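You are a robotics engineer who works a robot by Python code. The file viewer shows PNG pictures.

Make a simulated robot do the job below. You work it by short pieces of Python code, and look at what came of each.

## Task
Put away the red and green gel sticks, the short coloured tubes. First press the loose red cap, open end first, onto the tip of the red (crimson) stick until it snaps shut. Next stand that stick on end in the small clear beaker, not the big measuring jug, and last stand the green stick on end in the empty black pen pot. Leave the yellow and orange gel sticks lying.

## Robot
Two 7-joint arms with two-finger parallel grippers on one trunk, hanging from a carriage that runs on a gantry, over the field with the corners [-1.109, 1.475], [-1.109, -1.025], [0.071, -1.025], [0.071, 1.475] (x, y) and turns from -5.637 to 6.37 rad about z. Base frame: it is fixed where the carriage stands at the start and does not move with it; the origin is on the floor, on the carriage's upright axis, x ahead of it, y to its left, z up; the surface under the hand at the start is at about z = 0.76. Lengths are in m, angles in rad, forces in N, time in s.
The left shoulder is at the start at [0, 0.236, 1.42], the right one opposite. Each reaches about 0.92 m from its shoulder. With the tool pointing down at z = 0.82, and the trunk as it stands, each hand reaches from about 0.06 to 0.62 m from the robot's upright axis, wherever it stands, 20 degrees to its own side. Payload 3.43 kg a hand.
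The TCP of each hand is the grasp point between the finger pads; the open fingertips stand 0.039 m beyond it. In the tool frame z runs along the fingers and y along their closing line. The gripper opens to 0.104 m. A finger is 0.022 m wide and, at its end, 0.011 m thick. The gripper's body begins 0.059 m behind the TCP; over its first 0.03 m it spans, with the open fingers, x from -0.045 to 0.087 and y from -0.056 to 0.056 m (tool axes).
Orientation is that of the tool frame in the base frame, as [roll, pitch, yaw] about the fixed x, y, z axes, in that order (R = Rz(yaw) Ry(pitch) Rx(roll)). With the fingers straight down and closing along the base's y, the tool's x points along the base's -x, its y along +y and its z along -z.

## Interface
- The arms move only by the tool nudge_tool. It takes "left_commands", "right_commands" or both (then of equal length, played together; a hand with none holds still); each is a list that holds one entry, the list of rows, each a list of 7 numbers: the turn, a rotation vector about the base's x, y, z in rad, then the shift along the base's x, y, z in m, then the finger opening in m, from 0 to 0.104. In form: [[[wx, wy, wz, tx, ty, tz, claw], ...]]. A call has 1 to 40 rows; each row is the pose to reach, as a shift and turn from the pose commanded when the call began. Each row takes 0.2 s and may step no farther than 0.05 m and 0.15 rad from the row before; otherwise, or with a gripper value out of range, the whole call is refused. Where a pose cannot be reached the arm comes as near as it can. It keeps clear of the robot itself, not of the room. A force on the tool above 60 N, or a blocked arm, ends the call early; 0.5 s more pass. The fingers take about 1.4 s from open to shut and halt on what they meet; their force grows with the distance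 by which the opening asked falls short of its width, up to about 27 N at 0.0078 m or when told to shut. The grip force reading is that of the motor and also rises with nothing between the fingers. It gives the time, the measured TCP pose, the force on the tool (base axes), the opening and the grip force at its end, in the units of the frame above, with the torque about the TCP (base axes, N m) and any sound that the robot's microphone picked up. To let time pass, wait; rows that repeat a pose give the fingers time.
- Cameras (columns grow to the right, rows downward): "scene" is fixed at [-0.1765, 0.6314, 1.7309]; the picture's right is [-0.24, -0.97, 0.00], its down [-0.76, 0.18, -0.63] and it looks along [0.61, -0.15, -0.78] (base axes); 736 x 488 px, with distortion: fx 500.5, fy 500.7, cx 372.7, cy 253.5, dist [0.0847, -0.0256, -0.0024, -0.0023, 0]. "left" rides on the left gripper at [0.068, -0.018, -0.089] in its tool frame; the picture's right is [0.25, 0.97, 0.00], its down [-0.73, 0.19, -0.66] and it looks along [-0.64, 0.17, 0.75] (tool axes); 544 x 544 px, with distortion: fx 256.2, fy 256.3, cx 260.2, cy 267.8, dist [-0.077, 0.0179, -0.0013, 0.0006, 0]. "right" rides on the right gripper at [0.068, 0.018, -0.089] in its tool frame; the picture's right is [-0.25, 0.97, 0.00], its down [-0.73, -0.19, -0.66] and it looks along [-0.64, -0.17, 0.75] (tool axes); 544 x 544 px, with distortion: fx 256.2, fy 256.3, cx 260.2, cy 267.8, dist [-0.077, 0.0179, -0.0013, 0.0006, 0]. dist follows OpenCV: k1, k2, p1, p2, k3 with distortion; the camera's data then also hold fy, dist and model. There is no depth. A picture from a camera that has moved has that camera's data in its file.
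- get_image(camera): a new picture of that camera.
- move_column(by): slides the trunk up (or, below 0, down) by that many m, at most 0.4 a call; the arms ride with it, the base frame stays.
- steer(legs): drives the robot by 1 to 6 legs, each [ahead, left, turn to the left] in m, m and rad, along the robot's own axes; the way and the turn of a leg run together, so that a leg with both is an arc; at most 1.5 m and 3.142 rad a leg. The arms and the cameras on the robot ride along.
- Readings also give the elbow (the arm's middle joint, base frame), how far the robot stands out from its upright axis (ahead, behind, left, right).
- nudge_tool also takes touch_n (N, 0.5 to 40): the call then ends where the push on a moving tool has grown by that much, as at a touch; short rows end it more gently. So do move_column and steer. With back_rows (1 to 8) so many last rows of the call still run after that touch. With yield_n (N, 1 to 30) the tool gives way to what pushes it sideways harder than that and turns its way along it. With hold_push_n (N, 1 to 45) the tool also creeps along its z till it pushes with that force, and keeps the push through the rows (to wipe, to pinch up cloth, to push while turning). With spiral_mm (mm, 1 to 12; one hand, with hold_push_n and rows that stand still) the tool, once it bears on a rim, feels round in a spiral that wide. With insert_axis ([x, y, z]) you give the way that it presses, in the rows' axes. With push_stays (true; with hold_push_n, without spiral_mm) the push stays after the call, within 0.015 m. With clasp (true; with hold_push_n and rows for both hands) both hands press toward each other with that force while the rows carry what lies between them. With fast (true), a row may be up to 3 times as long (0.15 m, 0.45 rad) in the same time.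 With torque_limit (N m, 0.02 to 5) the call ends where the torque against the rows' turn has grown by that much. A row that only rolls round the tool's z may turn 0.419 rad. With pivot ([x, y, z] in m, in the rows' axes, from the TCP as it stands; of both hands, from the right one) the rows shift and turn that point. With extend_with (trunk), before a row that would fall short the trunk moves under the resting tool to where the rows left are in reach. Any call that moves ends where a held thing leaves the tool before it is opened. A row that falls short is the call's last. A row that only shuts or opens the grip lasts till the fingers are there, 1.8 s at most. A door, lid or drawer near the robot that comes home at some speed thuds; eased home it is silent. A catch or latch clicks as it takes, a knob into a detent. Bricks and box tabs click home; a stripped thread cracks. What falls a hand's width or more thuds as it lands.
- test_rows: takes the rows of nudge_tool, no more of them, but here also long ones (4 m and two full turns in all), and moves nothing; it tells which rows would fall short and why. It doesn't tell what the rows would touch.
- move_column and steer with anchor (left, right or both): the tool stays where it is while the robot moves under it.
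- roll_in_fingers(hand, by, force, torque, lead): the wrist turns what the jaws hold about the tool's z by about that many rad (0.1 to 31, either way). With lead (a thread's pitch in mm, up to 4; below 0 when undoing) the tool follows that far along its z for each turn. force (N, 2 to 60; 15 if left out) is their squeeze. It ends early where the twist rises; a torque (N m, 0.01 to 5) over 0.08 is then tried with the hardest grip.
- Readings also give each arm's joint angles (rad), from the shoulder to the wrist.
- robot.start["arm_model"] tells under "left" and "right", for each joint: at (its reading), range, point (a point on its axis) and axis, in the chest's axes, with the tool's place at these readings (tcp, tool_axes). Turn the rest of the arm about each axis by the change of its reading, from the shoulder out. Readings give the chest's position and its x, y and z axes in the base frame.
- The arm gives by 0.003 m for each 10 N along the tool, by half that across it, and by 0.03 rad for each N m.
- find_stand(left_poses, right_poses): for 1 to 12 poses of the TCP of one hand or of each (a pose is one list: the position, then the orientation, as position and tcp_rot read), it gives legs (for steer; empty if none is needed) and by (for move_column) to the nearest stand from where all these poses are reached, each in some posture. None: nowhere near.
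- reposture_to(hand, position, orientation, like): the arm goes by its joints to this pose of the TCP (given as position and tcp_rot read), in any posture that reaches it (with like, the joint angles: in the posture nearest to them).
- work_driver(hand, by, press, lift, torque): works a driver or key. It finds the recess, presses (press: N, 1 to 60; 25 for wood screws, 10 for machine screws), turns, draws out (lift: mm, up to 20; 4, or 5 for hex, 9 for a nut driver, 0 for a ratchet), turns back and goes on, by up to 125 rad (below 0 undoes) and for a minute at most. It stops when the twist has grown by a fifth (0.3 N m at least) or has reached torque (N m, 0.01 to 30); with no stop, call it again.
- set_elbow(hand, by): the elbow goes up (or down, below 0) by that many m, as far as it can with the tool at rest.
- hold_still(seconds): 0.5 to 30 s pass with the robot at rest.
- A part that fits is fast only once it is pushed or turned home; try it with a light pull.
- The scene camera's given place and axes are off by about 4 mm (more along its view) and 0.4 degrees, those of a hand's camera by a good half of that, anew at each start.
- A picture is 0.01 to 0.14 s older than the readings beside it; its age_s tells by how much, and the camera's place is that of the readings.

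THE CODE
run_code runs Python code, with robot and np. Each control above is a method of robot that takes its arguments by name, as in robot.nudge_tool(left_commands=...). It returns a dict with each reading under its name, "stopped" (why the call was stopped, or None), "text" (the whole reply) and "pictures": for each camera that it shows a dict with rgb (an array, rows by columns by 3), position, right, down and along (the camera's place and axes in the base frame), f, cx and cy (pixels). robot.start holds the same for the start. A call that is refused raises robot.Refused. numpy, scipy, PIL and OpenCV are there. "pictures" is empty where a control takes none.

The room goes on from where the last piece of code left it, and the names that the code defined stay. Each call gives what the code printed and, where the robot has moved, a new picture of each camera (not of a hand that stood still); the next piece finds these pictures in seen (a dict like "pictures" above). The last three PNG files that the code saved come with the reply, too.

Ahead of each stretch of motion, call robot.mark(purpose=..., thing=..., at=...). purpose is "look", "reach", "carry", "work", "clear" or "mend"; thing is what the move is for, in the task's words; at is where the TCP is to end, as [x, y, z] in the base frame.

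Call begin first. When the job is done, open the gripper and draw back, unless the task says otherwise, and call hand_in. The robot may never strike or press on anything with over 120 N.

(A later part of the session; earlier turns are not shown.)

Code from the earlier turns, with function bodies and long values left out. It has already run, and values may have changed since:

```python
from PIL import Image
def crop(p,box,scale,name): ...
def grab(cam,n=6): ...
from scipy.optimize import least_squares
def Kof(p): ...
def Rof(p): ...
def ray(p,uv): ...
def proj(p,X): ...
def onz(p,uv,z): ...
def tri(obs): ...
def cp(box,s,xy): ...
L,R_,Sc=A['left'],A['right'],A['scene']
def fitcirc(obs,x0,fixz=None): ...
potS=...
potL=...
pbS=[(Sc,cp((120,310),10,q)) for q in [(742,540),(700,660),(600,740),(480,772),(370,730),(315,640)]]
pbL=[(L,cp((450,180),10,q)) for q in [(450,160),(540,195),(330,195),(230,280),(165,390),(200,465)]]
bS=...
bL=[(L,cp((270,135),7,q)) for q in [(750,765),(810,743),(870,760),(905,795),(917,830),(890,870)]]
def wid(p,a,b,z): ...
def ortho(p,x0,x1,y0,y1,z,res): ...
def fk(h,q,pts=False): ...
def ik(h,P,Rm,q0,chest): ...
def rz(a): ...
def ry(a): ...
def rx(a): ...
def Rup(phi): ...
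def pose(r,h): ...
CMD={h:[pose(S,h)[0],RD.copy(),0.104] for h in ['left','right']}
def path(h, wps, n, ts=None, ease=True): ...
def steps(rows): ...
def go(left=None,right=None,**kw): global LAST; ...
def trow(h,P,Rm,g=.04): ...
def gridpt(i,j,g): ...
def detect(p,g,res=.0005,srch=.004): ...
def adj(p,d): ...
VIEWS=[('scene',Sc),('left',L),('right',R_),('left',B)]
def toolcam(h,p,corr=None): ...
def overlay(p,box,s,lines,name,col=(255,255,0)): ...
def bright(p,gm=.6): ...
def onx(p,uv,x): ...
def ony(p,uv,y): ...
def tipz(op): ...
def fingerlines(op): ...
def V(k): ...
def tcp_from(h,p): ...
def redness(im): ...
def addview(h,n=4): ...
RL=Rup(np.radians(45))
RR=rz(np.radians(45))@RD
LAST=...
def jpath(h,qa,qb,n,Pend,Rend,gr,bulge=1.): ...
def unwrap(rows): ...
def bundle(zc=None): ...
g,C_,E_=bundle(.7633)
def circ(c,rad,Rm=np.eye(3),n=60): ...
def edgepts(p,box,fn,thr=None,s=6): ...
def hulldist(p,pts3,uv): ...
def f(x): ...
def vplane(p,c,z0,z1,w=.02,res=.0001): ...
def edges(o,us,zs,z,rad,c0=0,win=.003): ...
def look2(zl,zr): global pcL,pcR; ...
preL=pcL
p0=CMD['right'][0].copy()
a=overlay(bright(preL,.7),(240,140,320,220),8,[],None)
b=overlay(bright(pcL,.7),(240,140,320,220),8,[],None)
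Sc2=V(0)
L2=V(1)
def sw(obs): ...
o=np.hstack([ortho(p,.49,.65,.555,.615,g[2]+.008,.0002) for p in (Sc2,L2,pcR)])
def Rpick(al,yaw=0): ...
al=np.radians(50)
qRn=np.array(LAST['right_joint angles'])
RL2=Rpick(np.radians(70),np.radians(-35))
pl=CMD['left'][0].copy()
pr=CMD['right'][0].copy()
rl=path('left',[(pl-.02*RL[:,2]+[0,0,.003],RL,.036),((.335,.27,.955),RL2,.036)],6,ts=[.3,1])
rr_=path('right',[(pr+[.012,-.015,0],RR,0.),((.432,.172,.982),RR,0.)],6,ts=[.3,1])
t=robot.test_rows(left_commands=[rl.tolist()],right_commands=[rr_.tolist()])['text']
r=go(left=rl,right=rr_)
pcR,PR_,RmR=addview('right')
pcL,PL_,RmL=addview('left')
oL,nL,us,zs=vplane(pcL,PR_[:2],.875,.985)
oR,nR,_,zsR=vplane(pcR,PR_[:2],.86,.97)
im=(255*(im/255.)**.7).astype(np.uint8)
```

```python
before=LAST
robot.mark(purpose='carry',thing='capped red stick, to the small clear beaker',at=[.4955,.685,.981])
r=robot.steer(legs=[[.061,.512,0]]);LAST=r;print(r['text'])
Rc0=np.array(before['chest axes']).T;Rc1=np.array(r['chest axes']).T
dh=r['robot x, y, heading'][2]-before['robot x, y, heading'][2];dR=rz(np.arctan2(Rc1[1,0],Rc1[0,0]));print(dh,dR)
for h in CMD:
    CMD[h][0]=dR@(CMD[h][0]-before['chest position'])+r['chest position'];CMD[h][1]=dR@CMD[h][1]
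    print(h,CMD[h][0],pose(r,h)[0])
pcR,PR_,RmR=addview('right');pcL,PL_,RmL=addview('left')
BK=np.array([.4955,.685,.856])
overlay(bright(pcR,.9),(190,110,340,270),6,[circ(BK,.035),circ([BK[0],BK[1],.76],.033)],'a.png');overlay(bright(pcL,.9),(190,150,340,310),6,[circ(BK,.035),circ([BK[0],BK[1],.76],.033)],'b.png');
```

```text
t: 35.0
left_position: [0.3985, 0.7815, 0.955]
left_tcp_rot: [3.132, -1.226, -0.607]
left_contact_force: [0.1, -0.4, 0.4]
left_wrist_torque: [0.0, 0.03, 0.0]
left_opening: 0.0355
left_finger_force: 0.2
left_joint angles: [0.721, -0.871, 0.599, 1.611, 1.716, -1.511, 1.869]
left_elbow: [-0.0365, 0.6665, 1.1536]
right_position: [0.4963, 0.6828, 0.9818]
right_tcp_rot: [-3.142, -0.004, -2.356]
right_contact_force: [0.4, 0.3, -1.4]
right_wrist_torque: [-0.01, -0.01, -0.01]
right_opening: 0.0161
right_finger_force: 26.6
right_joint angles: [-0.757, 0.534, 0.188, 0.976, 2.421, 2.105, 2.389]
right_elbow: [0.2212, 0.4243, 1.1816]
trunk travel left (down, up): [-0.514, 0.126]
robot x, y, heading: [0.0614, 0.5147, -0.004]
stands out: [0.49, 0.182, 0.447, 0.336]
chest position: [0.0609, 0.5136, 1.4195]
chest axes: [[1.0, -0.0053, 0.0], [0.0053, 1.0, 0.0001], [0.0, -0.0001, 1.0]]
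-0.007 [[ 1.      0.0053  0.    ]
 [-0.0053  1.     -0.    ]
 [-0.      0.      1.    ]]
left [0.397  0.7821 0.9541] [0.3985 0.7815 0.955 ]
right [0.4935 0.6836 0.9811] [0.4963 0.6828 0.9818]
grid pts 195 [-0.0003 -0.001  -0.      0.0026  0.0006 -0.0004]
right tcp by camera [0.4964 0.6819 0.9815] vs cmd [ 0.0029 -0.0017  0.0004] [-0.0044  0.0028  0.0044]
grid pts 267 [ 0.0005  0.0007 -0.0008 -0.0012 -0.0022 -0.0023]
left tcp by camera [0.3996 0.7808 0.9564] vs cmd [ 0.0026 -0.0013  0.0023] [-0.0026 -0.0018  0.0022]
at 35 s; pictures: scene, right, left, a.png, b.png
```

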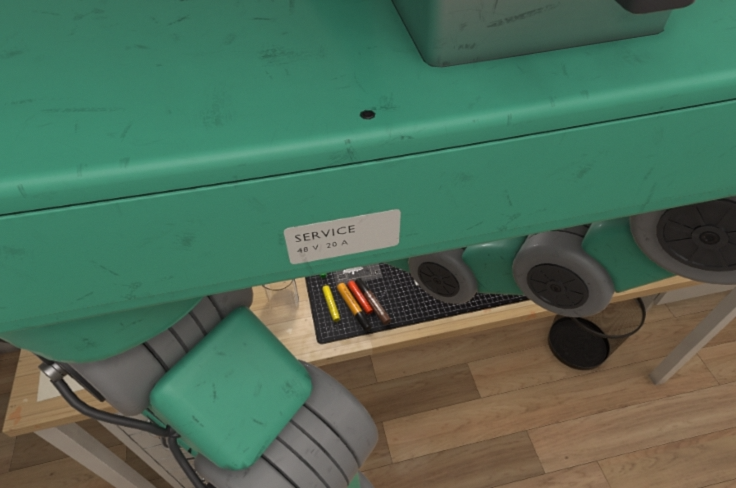

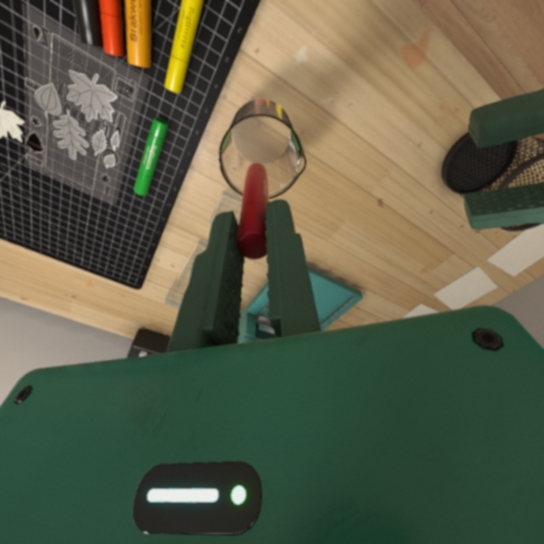

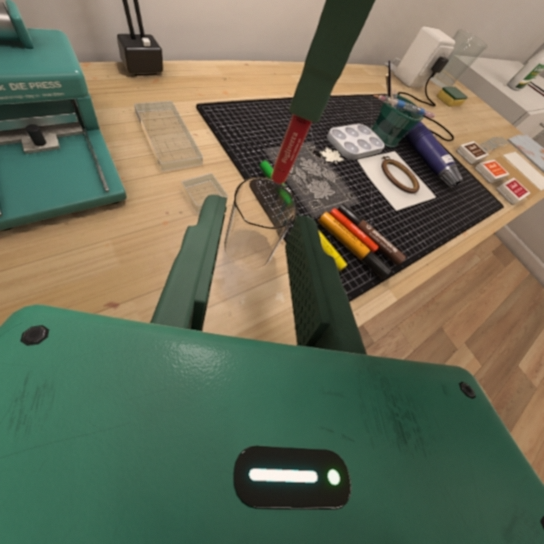

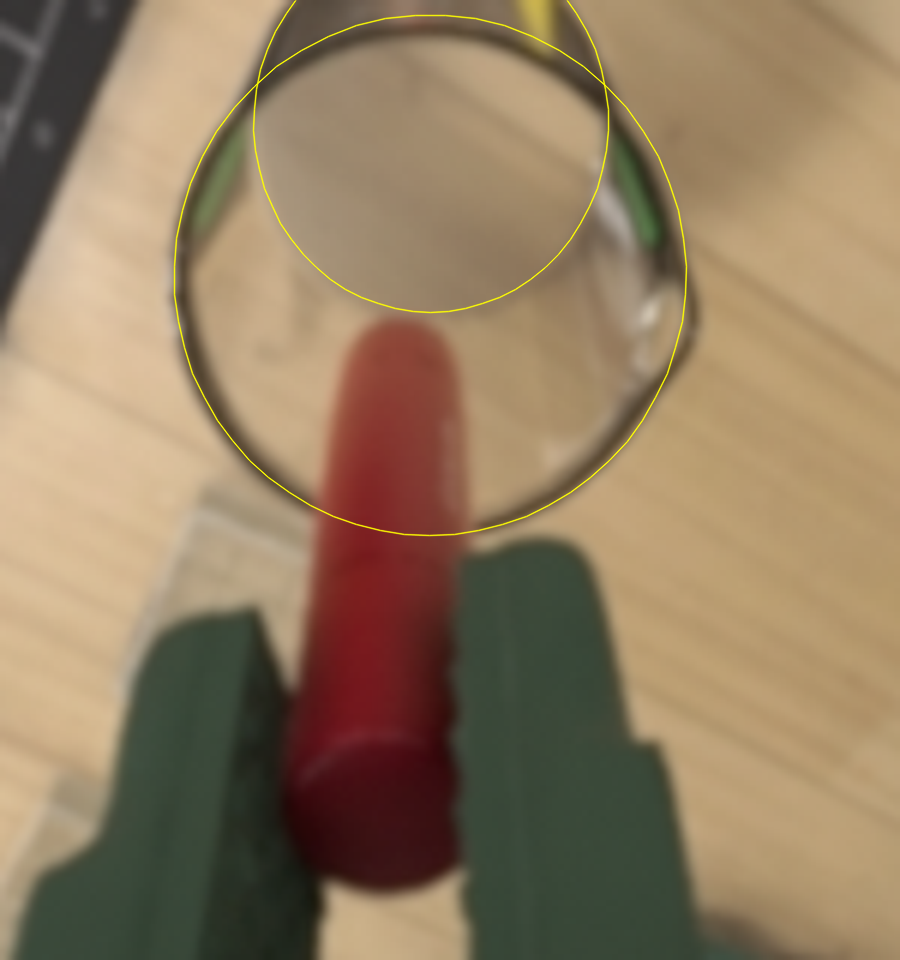

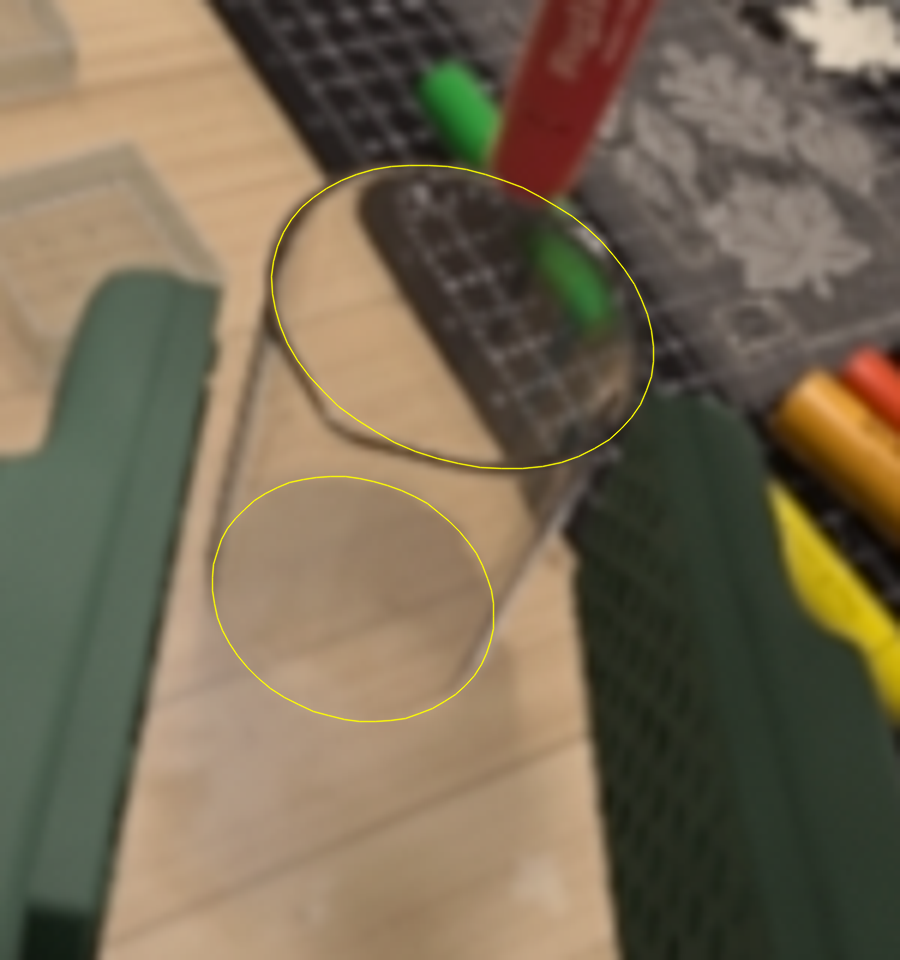

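```python
bR=[(pcR,cp((190,110),6,q)) for q in [(430,30),(540,55),(590,90),(320,52),(275,80),(184,290),(205,390),(260,470),(500,520),(570,480),(620,425)]]
bL2=[(pcL,cp((190,150),6,q)) for q in [(278,255),(305,205),(275,320),(440,460),(480,468)]]
x,e=fitcirc(bR+bL2+sw(bS[:6]),[.4955,.685,.856,.034]);print(x,e);BK=x
VB=(pcR,pcL)
foot=PR_+RmR@np.array([-.0005,0,.0955]);print('foot',foot)
d=np.r_[BK[:2]-foot[:2],0];print(d)
p0=CMD['right'][0].copy();RRc=CMD['right'][1]
rows=path('right',[(p0+d+[0,0,-.03],RRc,0.),(p0+d+[0,0,-.116],RRc,0.)],7);print(steps(rows))
t=robot.test_rows(right_commands=[rows.tolist()+[np.r_[0,0,0,d+[0,0,-.13],0].tolist()]])['text'];print(t);assert t.startswith('every')
robot.mark(purpose='carry',thing='capped red stick, on end into the small clear beaker',at=[BK[0],BK[1],.858])
r=go(right=rows)
pcR,PR_,RmR=addview('right');pcL,PL_,RmL=addview('left')
print('foot',PR_+RmR@np.array([-.0005,0,.0955]))
overlay(bright(pcR,.9),(170,130,340,300),5.5,[circ(BK[:3],BK[3])],'a.png');overlay(bright(pcL,.9),(190,140,340,300),6,[circ(BK[:3],BK[3]),circ([BK[0],BK[1],.762],.0075)],'b.png');
```

```text
[0.4968 0.6849 0.8537 0.0344] 0.0015638045590703545
foot [0.4965 0.6819 0.886 ]
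[0.0003 0.003  0.    ]
(np.float64(0.021441982856017595), np.float64(0.0))
every row is in reach
right meas-cmd [ 0.0034 -0.0009  0.0005] [-0.0017  0.004   0.0055]
t: 36.9
left_position: [0.3985, 0.7818, 0.9549]
left_tcp_rot: [3.133, -1.226, -0.606]
left_contact_force: [0.5, 0.7, 0.0]
left_wrist_torque: [0.0, 0.0, 0.01]
left_opening: 0.0355
left_finger_force: 0.0
left_joint angles: [0.721, -0.871, 0.599, 1.611, 1.716, -1.511, 1.869]
left_elbow: [-0.0365, 0.6665, 1.1536]
right_position: [0.4973, 0.6857, 0.8656]
right_tcp_rot: [3.14, -0.004, -2.356]
right_contact_force: [0.1, -0.2, 0.8]
right_wrist_torque: [-0.03, -0.04, -0.02]
right_opening: 0.0161
right_finger_force: 27.3
right_joint angles: [-0.757, 0.721, -0.04, 0.679, 2.653, 1.628, 2.623]
right_elbow: [0.2349, 0.4395, 1.1986]
right joints allow a turn about the tool's z of: [0.349, -5.585]
trunk travel left (down, up): [-0.514, 0.126]
robot x, y, heading: [0.0614, 0.5151, -0.004]
stands out: [0.491, 0.183, 0.447, 0.336]
chest position: [0.0608, 0.5139, 1.4195]
chest axes: [[1.0, -0.0053, -0.0001], [0.0053, 1.0, 0.0], [0.0001, 0.0, 1.0]]
grid pts 121 [-0.0009 -0.0004 -0.0008  0.0016  0.0006 -0.0008]
right tcp by camera [0.4976 0.6846 0.8666] vs cmd [ 0.0038 -0.0021  0.0015] [-0.0037  0.0012  0.0052]
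grid pts 165 [ 0.0002  0.0005 -0.001  -0.0011 -0.0025 -0.0022]
left tcp by camera [0.3997 0.7814 0.9565] vs cmd [ 0.0027 -0.0007  0.0024] [-0.0025 -0.0019  0.0025]
foot [0.4979 0.6846 0.7711]
at 37 s; pictures: scene, right, a.png, b.png
```

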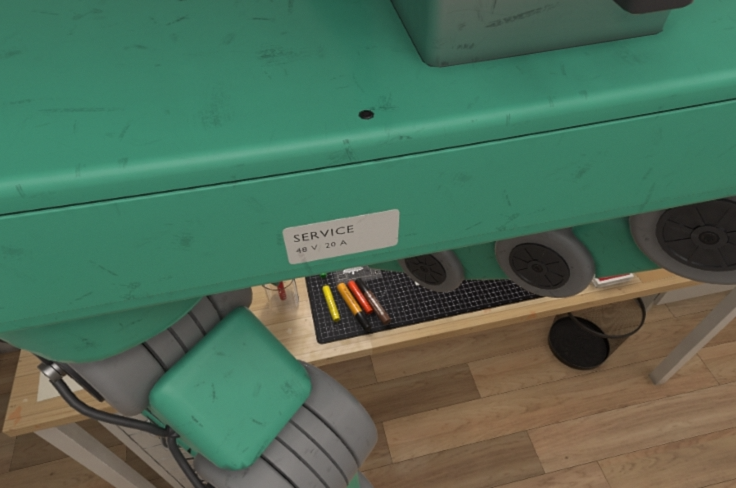

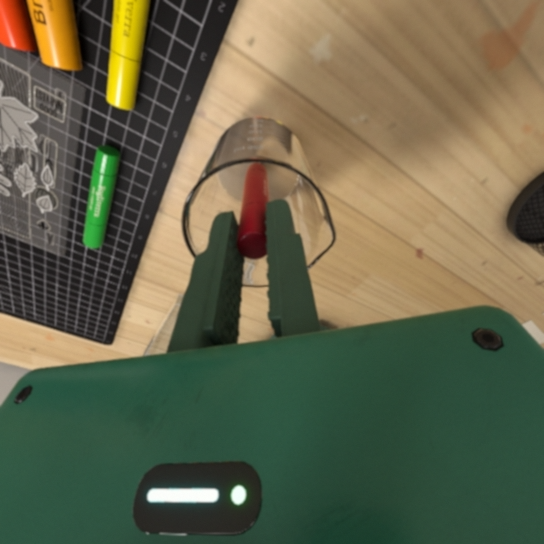

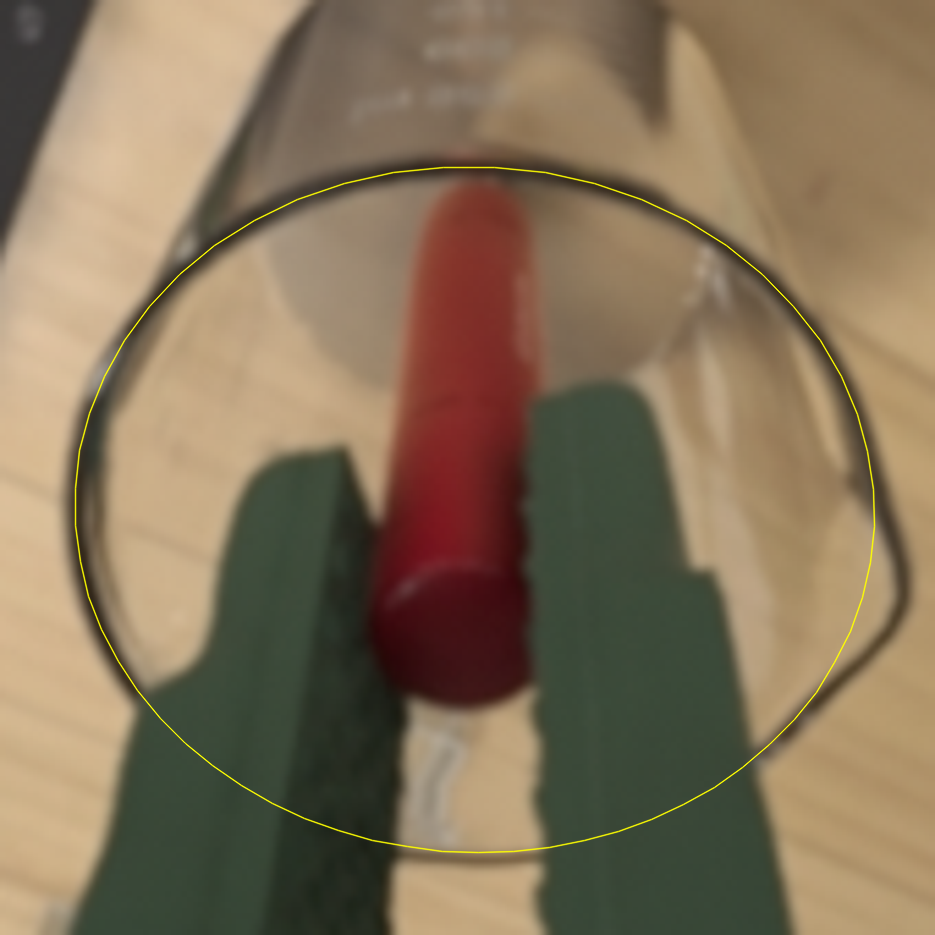

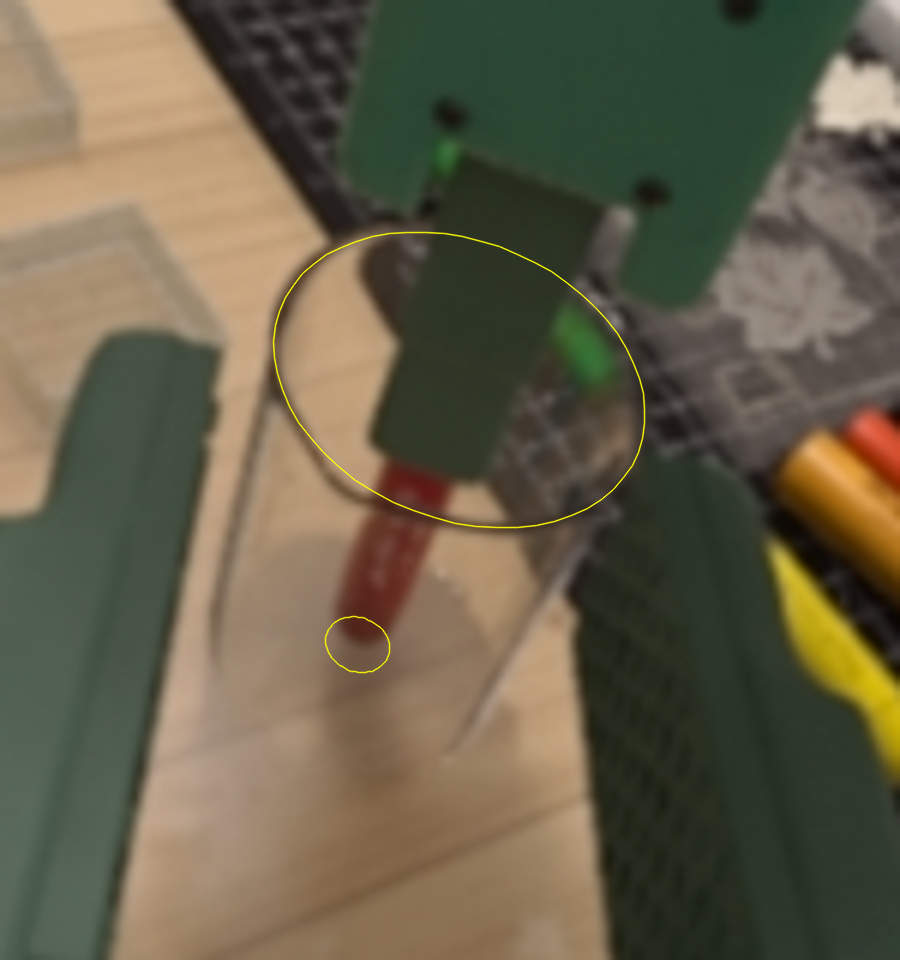

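```python
VG=[VB[0],pcR]
rows=np.array([[0,0,0,-.0006,0,-d,0.] for d in [.002,.004,.0055,.007,.008,.009,.010,.011,.012,.013]])
robot.mark(purpose='carry',thing='capped red stick, on end into the small clear beaker',at=[BK[0],BK[1],.857])
r=go(right=rows,touch_n=2.0)
pcR,PR_,RmR=addview('right');print('foot',PR_+RmR@np.array([-.0005,0,.0955]))
```

```text
right meas-cmd [ 0.0025 -0.0004  0.0068] [-0.0025  0.0031  0.0055]
t: 38.7
left_position: [0.3986, 0.7819, 0.9549]
left_tcp_rot: [3.133, -1.225, -0.607]
left_contact_force: [-0.6, -0.4, 0.1]
left_wrist_torque: [-0.02, -0.01, -0.02]
left_opening: 0.0355
left_finger_force: 0.0
left_joint angles: [0.721, -0.871, 0.599, 1.611, 1.716, -1.511, 1.869]
left_elbow: [-0.0365, 0.6665, 1.1536]
right_position: [0.4958, 0.6862, 0.8589]
right_tcp_rot: [-3.142, -0.004, -2.356]
right_contact_force: [1.4, 0.6, 0.7]
right_wrist_torque: [-0.03, 0.03, -0.04]
right_opening: 0.0161
right_finger_force: 26.8
right_joint angles: [-0.761, 0.747, -0.061, 0.642, 2.67, 1.588, 2.642]
right_elbow: [0.2354, 0.4401, 1.2023]
right joints allow a turn about the tool's z of: [0.349, -5.585]
trunk travel left (down, up): [-0.514, 0.126]
robot x, y, heading: [0.0614, 0.5151, -0.004]
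stands out: [0.49, 0.182, 0.447, 0.336]
chest position: [0.0609, 0.514, 1.4195]
chest axes: [[1.0, -0.0053, 0.0], [0.0053, 1.0, 0.0], [0.0, 0.0, 1.0]]
stopped in row 7 (right hand): the force on the tool changed by as much as was asked; the commanded pose now lies on the row's line, as far along as the tool got
grid pts 111 [-0.0002 -0.0017 -0.0001  0.0002  0.0001  0.0002]
right tcp by camera [0.4963 0.6857 0.8593] vs cmd [ 0.0005 -0.0005  0.0004] [-0.0042  0.0018  0.0048]
foot [0.4965 0.6856 0.7638]
at 39 s; pictures: scene, right
```

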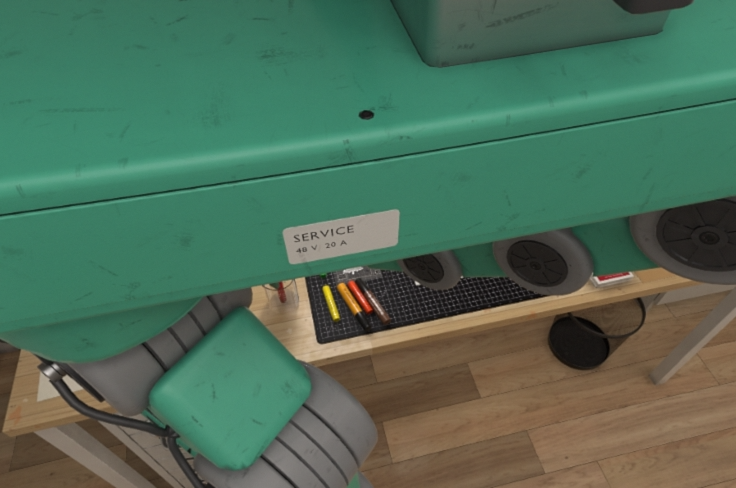

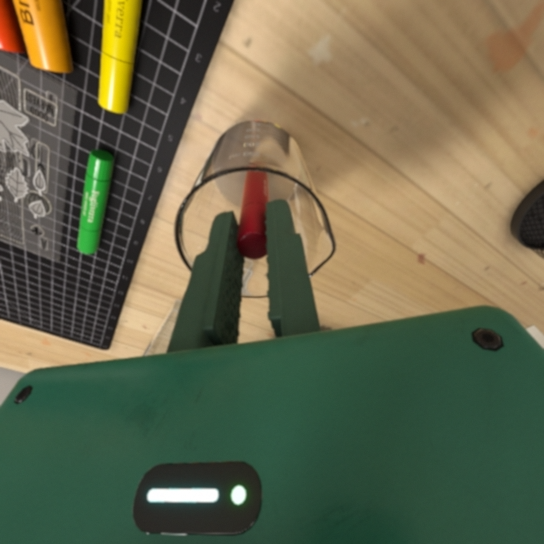

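```python
VG.append(pcR)
robot.mark(purpose='clear',thing='red stick standing in the beaker',at=[.496,.686,.93])
r=go(right=[[0,0,0,0,0,0,.025]])
pcR,PR_,RmR=addview('right');pcL,PL_,RmL=addview('left')
ST=[circ([.4965,.6856,.7635],.0075),circ([.4965,.6856,.8545],.008)]
overlay(bright(pcR,.9),(170,130,340,300),5.5,ST,'a.png');overlay(bright(pcL,.9),(190,140,340,300),6,ST,'b.png');
# green stick fit
def greenness(im):
    im=im.astype(float);return im[...,1]-.5*(im[...,0]+im[...,2])
def gstick(x):
    d=np.array([np.cos(x[2]),np.sin(x[2]),0]);Rm=np.c_[[-d[1],d[0],0],[0,0,1],d];a=np.array([x[0],x[1],g[2]+.008])
    return [circ(a,x[4]-.0004,Rm),circ(a+d*.017,x[4],Rm),circ(a+d*x[3],x[4],Rm)]
def fitgreen(views,x0=[.537,.586,0.01,.092,.008]):
    obs=[]
    for p in views:
        uv=proj(p,np.vstack(gstick(x0)));box=tuple(int(v) for v in np.r_[uv.min(0)-8,uv.max(0)+9]);obs.append((p,edgepts(p,box,greenness,12)))
    f=lambda x:np.concatenate([hulldist(p,np.vstack(gstick(x-[0,0,1,0,0])),uv) for p,uv in obs])
    rs=least_squares(f,np.array(x0)+[0,0,1,0,0],diff_step=5e-4,x_scale=[.001,.001,.01,.001,.001],loss='soft_l1',f_scale=.3);return rs.x-[0,0,1,0,0],np.std(rs.fun)
GS,e=fitgreen(VG);print('green',GS,e)
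overlay(bright(pcR,.7),(50,130,150,270),7,gstick(GS),'c.png');
```

```text
right meas-cmd [0. 0. 0.] [-0.0025  0.0031  0.0055]
t: 39.7
left_position: [0.3986, 0.7819, 0.9549]
left_tcp_rot: [3.133, -1.225, -0.607]
left_contact_force: [0.1, -0.8, 0.0]
left_mean force: [-0.03, -0.15, 0.26]
left_wrist_torque: [0.01, -0.04, 0.0]
left_opening: 0.0355
left_finger_force: 0.0
left_joint angles: [0.721, -0.871, 0.599, 1.611, 1.716, -1.511, 1.869]
left_elbow: [-0.0365, 0.6665, 1.1536]
right_position: [0.4958, 0.6862, 0.8589]
right_tcp_rot: [-3.142, -0.004, -2.356]
right_contact_force: [0.1, -0.5, -0.5]
right_mean force: [0.09, 0.1, 0.33]
right_wrist_torque: [-0.01, -0.04, 0.01]
right_opening: 0.0251
right_finger_force: 0.1
right_joint angles: [-0.761, 0.747, -0.061, 0.642, 2.67, 1.588, 2.642]
right_elbow: [0.2373, 0.4411, 1.2036]
right joints allow a turn about the tool's z of: [0.349, -5.585]
trunk travel left (down, up): [-0.514, 0.126]
robot x, y, heading: [0.0614, 0.5151, -0.004]
stands out: [0.49, 0.183, 0.447, 0.336]
chest position: [0.0609, 0.5139, 1.4195]
chest axes: [[1.0, -0.0053, 0.0], [0.0053, 1.0, 0.0], [0.0, 0.0, 1.0]]
grid pts 110 [-0.0002 -0.0015 -0.0002  0.0006  0.0002  0.0003]
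right tcp by camera [0.4963 0.6857 0.8594] vs cmd [ 0.0005 -0.0005  0.0005] [-0.0045  0.0024  0.0048]
grid pts 164 [ 0.0003  0.0006 -0.001  -0.0012 -0.0022 -0.0021]
left tcp by camera [0.3997 0.7814 0.9565] vs cmd [ 0.0027 -0.0008  0.0024] [-0.0026 -0.0019  0.0022]
green [0.5374 0.5851 0.0058 0.091  0.0078] 0.35506707210469607
at 40 s; pictures: scene, right, a.png, b.png, c.png
```

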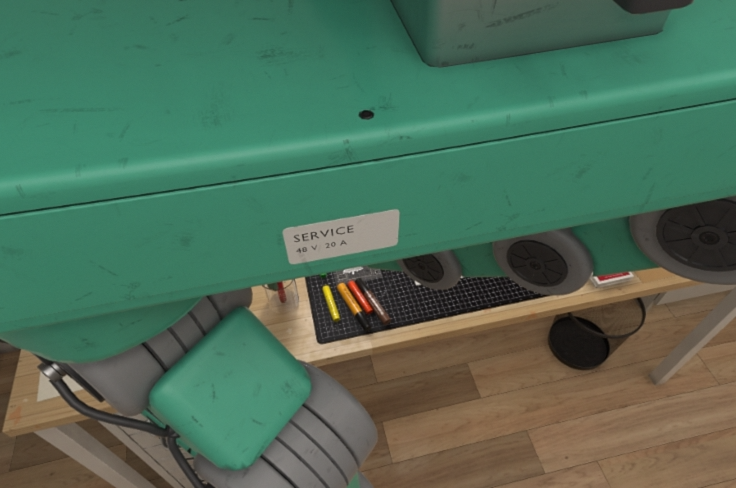

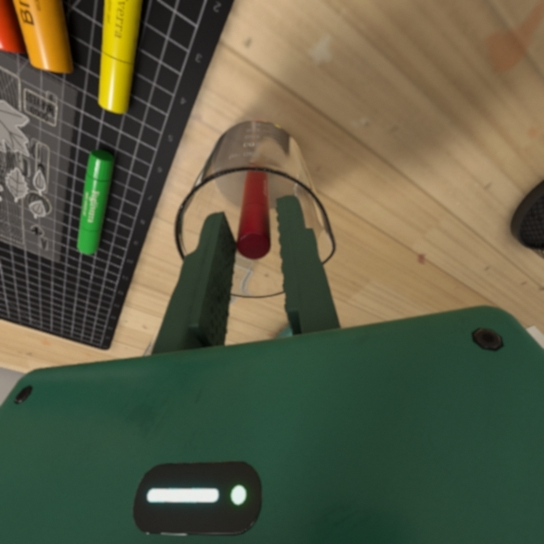

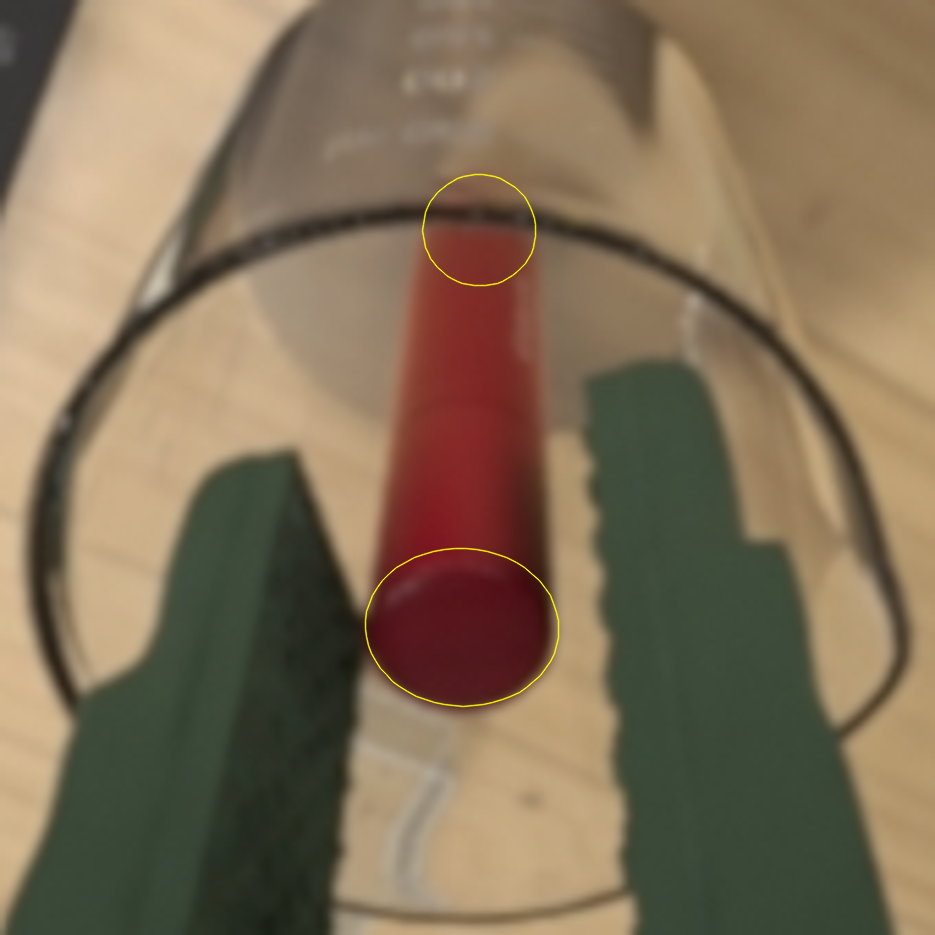

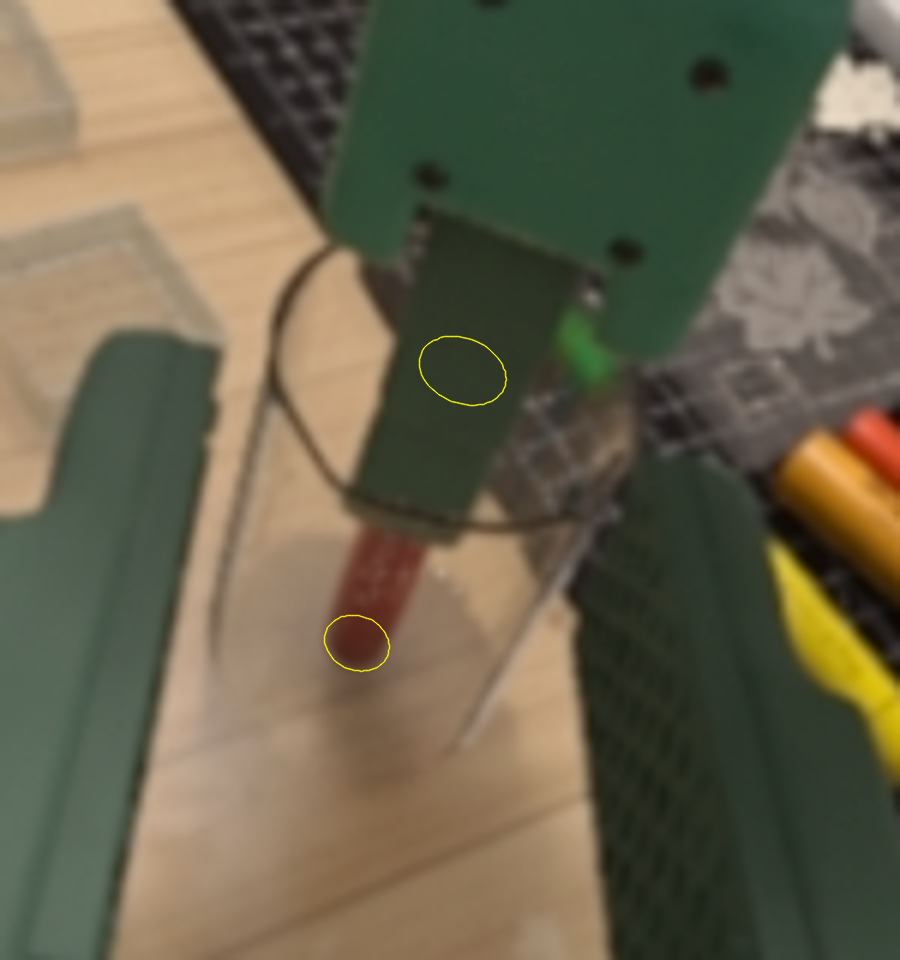

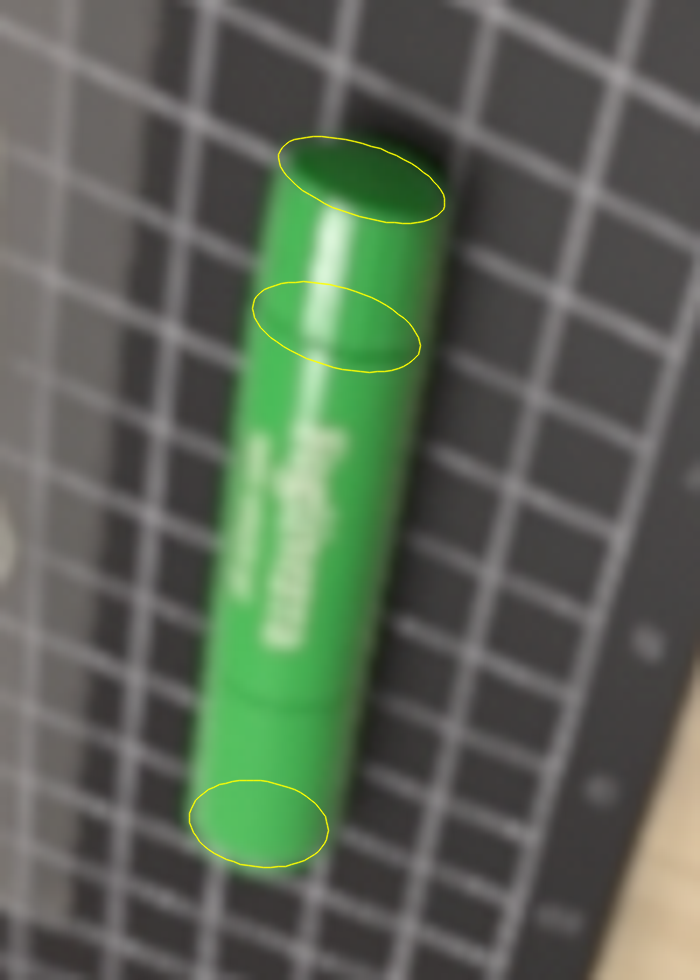

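```python
p0=CMD['right'][0].copy();RRc=CMD['right'][1]
rows=path('right',[(p0+[0,0,.05],RRc,.025),(p0+[-.004,-.05,.11],RRc,.045),((.47,.37,1.02),RRc,.104)],13,ts=[.27,.45,1]);print(rows[:,3:],steps(rows))
t=robot.test_rows(right_commands=[rows.tolist()])['text'];print(t);assert t.startswith('every') and steps(rows)[0]<.05
robot.mark(purpose='clear',thing='red stick standing in the beaker',at=[.47,.37,1.02])
r=go(right=rows)
pcR,PR_,RmR=addview('right');pcL,PL_,RmL=addview('left')
overlay(bright(pcL,.9),(190,140,340,300),6,ST,'b.png')
def boxl(x0,x1,y0,y1,z0,z1):
    sq=lambda z:np.array([[x0,y0,z],[x1,y0,z],[x1,y1,z],[x0,y1,z],[x0,y0,z]])
    return [sq(z0),sq(z1)]+[np.array([a,b]) for a,b in zip(sq(z0),sq(z1))]
k=12;print(VIEWS[k][0],VIEWS[k][1]['position'])
pv=adj(VIEWS[k][1],C_[2])
overlay(bright(pv,.9),(230,0,544,260),4,[np.array([.3982,.2597,.9105])+l@RL.T for l in boxl(-.026,.026,-.056,.056,-.059,-.115)+fingerlines(.016)],'a.png')
pv=adj(VB[1],np.zeros(6))
```

```text
[[ 0.      0.      0.0047  0.025 ]
 [ 0.      0.      0.0136  0.025 ]
 [ 0.      0.      0.0278  0.025 ]
 [ 0.      0.      0.0472  0.025 ]
 [-0.0012 -0.0148  0.0786  0.0314]
 [-0.004  -0.05    0.11    0.045 ]
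 [-0.0069 -0.0863  0.1252  0.0559]
 [-0.0102 -0.1269  0.1381  0.0666]
 [-0.0138 -0.1704  0.1482  0.0766]
 [-0.0174 -0.2142  0.1551  0.0857]
 [-0.0208 -0.2554  0.159   0.0935]
 [-0.0237 -0.2906  0.1607  0.0997]
 [-0.0258 -0.3162  0.1611  0.104 ]] (np.float64(0.04732069789965896), np.float64(0.0))
every row is in reach
right meas-cmd [-0.0015 -0.0021  0.0014] [0.0004 0.0047 0.0035]
t: 42.8
left_position: [0.3999, 0.7817, 0.9538]
left_tcp_rot: [3.133, -1.225, -0.607]
left_contact_force: [0.2, -0.1, 0.5]
left_wrist_torque: [0.01, 0.01, 0.0]
left_opening: 0.0355
left_finger_force: 0.1
left_joint angles: [0.721, -0.871, 0.599, 1.611, 1.716, -1.511, 1.869]
left_elbow: [-0.0365, 0.6665, 1.1536]
right_position: [0.4685, 0.3679, 1.0214]
right_tcp_rot: [3.138, -0.003, -2.358]
right_contact_force: [0.5, -0.1, -0.9]
right_wrist_torque: [0.04, 0.04, 0.01]
right_opening: 0.1039
right_finger_force: 0.1
right_joint angles: [-0.225, -0.227, 0.593, 1.597, 2.087, 2.588, 1.524]
right_elbow: [0.1169, 0.2893, 1.1255]
right joints allow a turn about the tool's z of: [1.571, -4.887]
trunk travel left (down, up): [-0.514, 0.126]
robot x, y, heading: [0.0614, 0.5152, -0.004]
stands out: [0.472, 0.182, 0.447, 0.321]
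chest position: [0.0609, 0.514, 1.4195]
chest axes: [[1.0, -0.0053, 0.0], [0.0053, 1.0, 0.0001], [0.0, -0.0001, 1.0]]
grid pts 473 [-0.0018 -0.0009 -0.0007 -0.0003  0.0001  0.0001]
right tcp by camera [0.4699 0.3678 1.0212] vs cmd [-0.0001 -0.0022  0.0012] [0.0001 0.0043 0.004 ]
grid pts 287 [ 0.0005  0.0007 -0.0007 -0.001  -0.0018 -0.0022]
left tcp by camera [0.3997 0.7812 0.9564] vs cmd [ 0.0027 -0.0009  0.0023] [-0.0028 -0.002   0.0019]
right [0.3492 0.2092 1.0998]
at 43 s; pictures: scene, right, b.png, a.png
```

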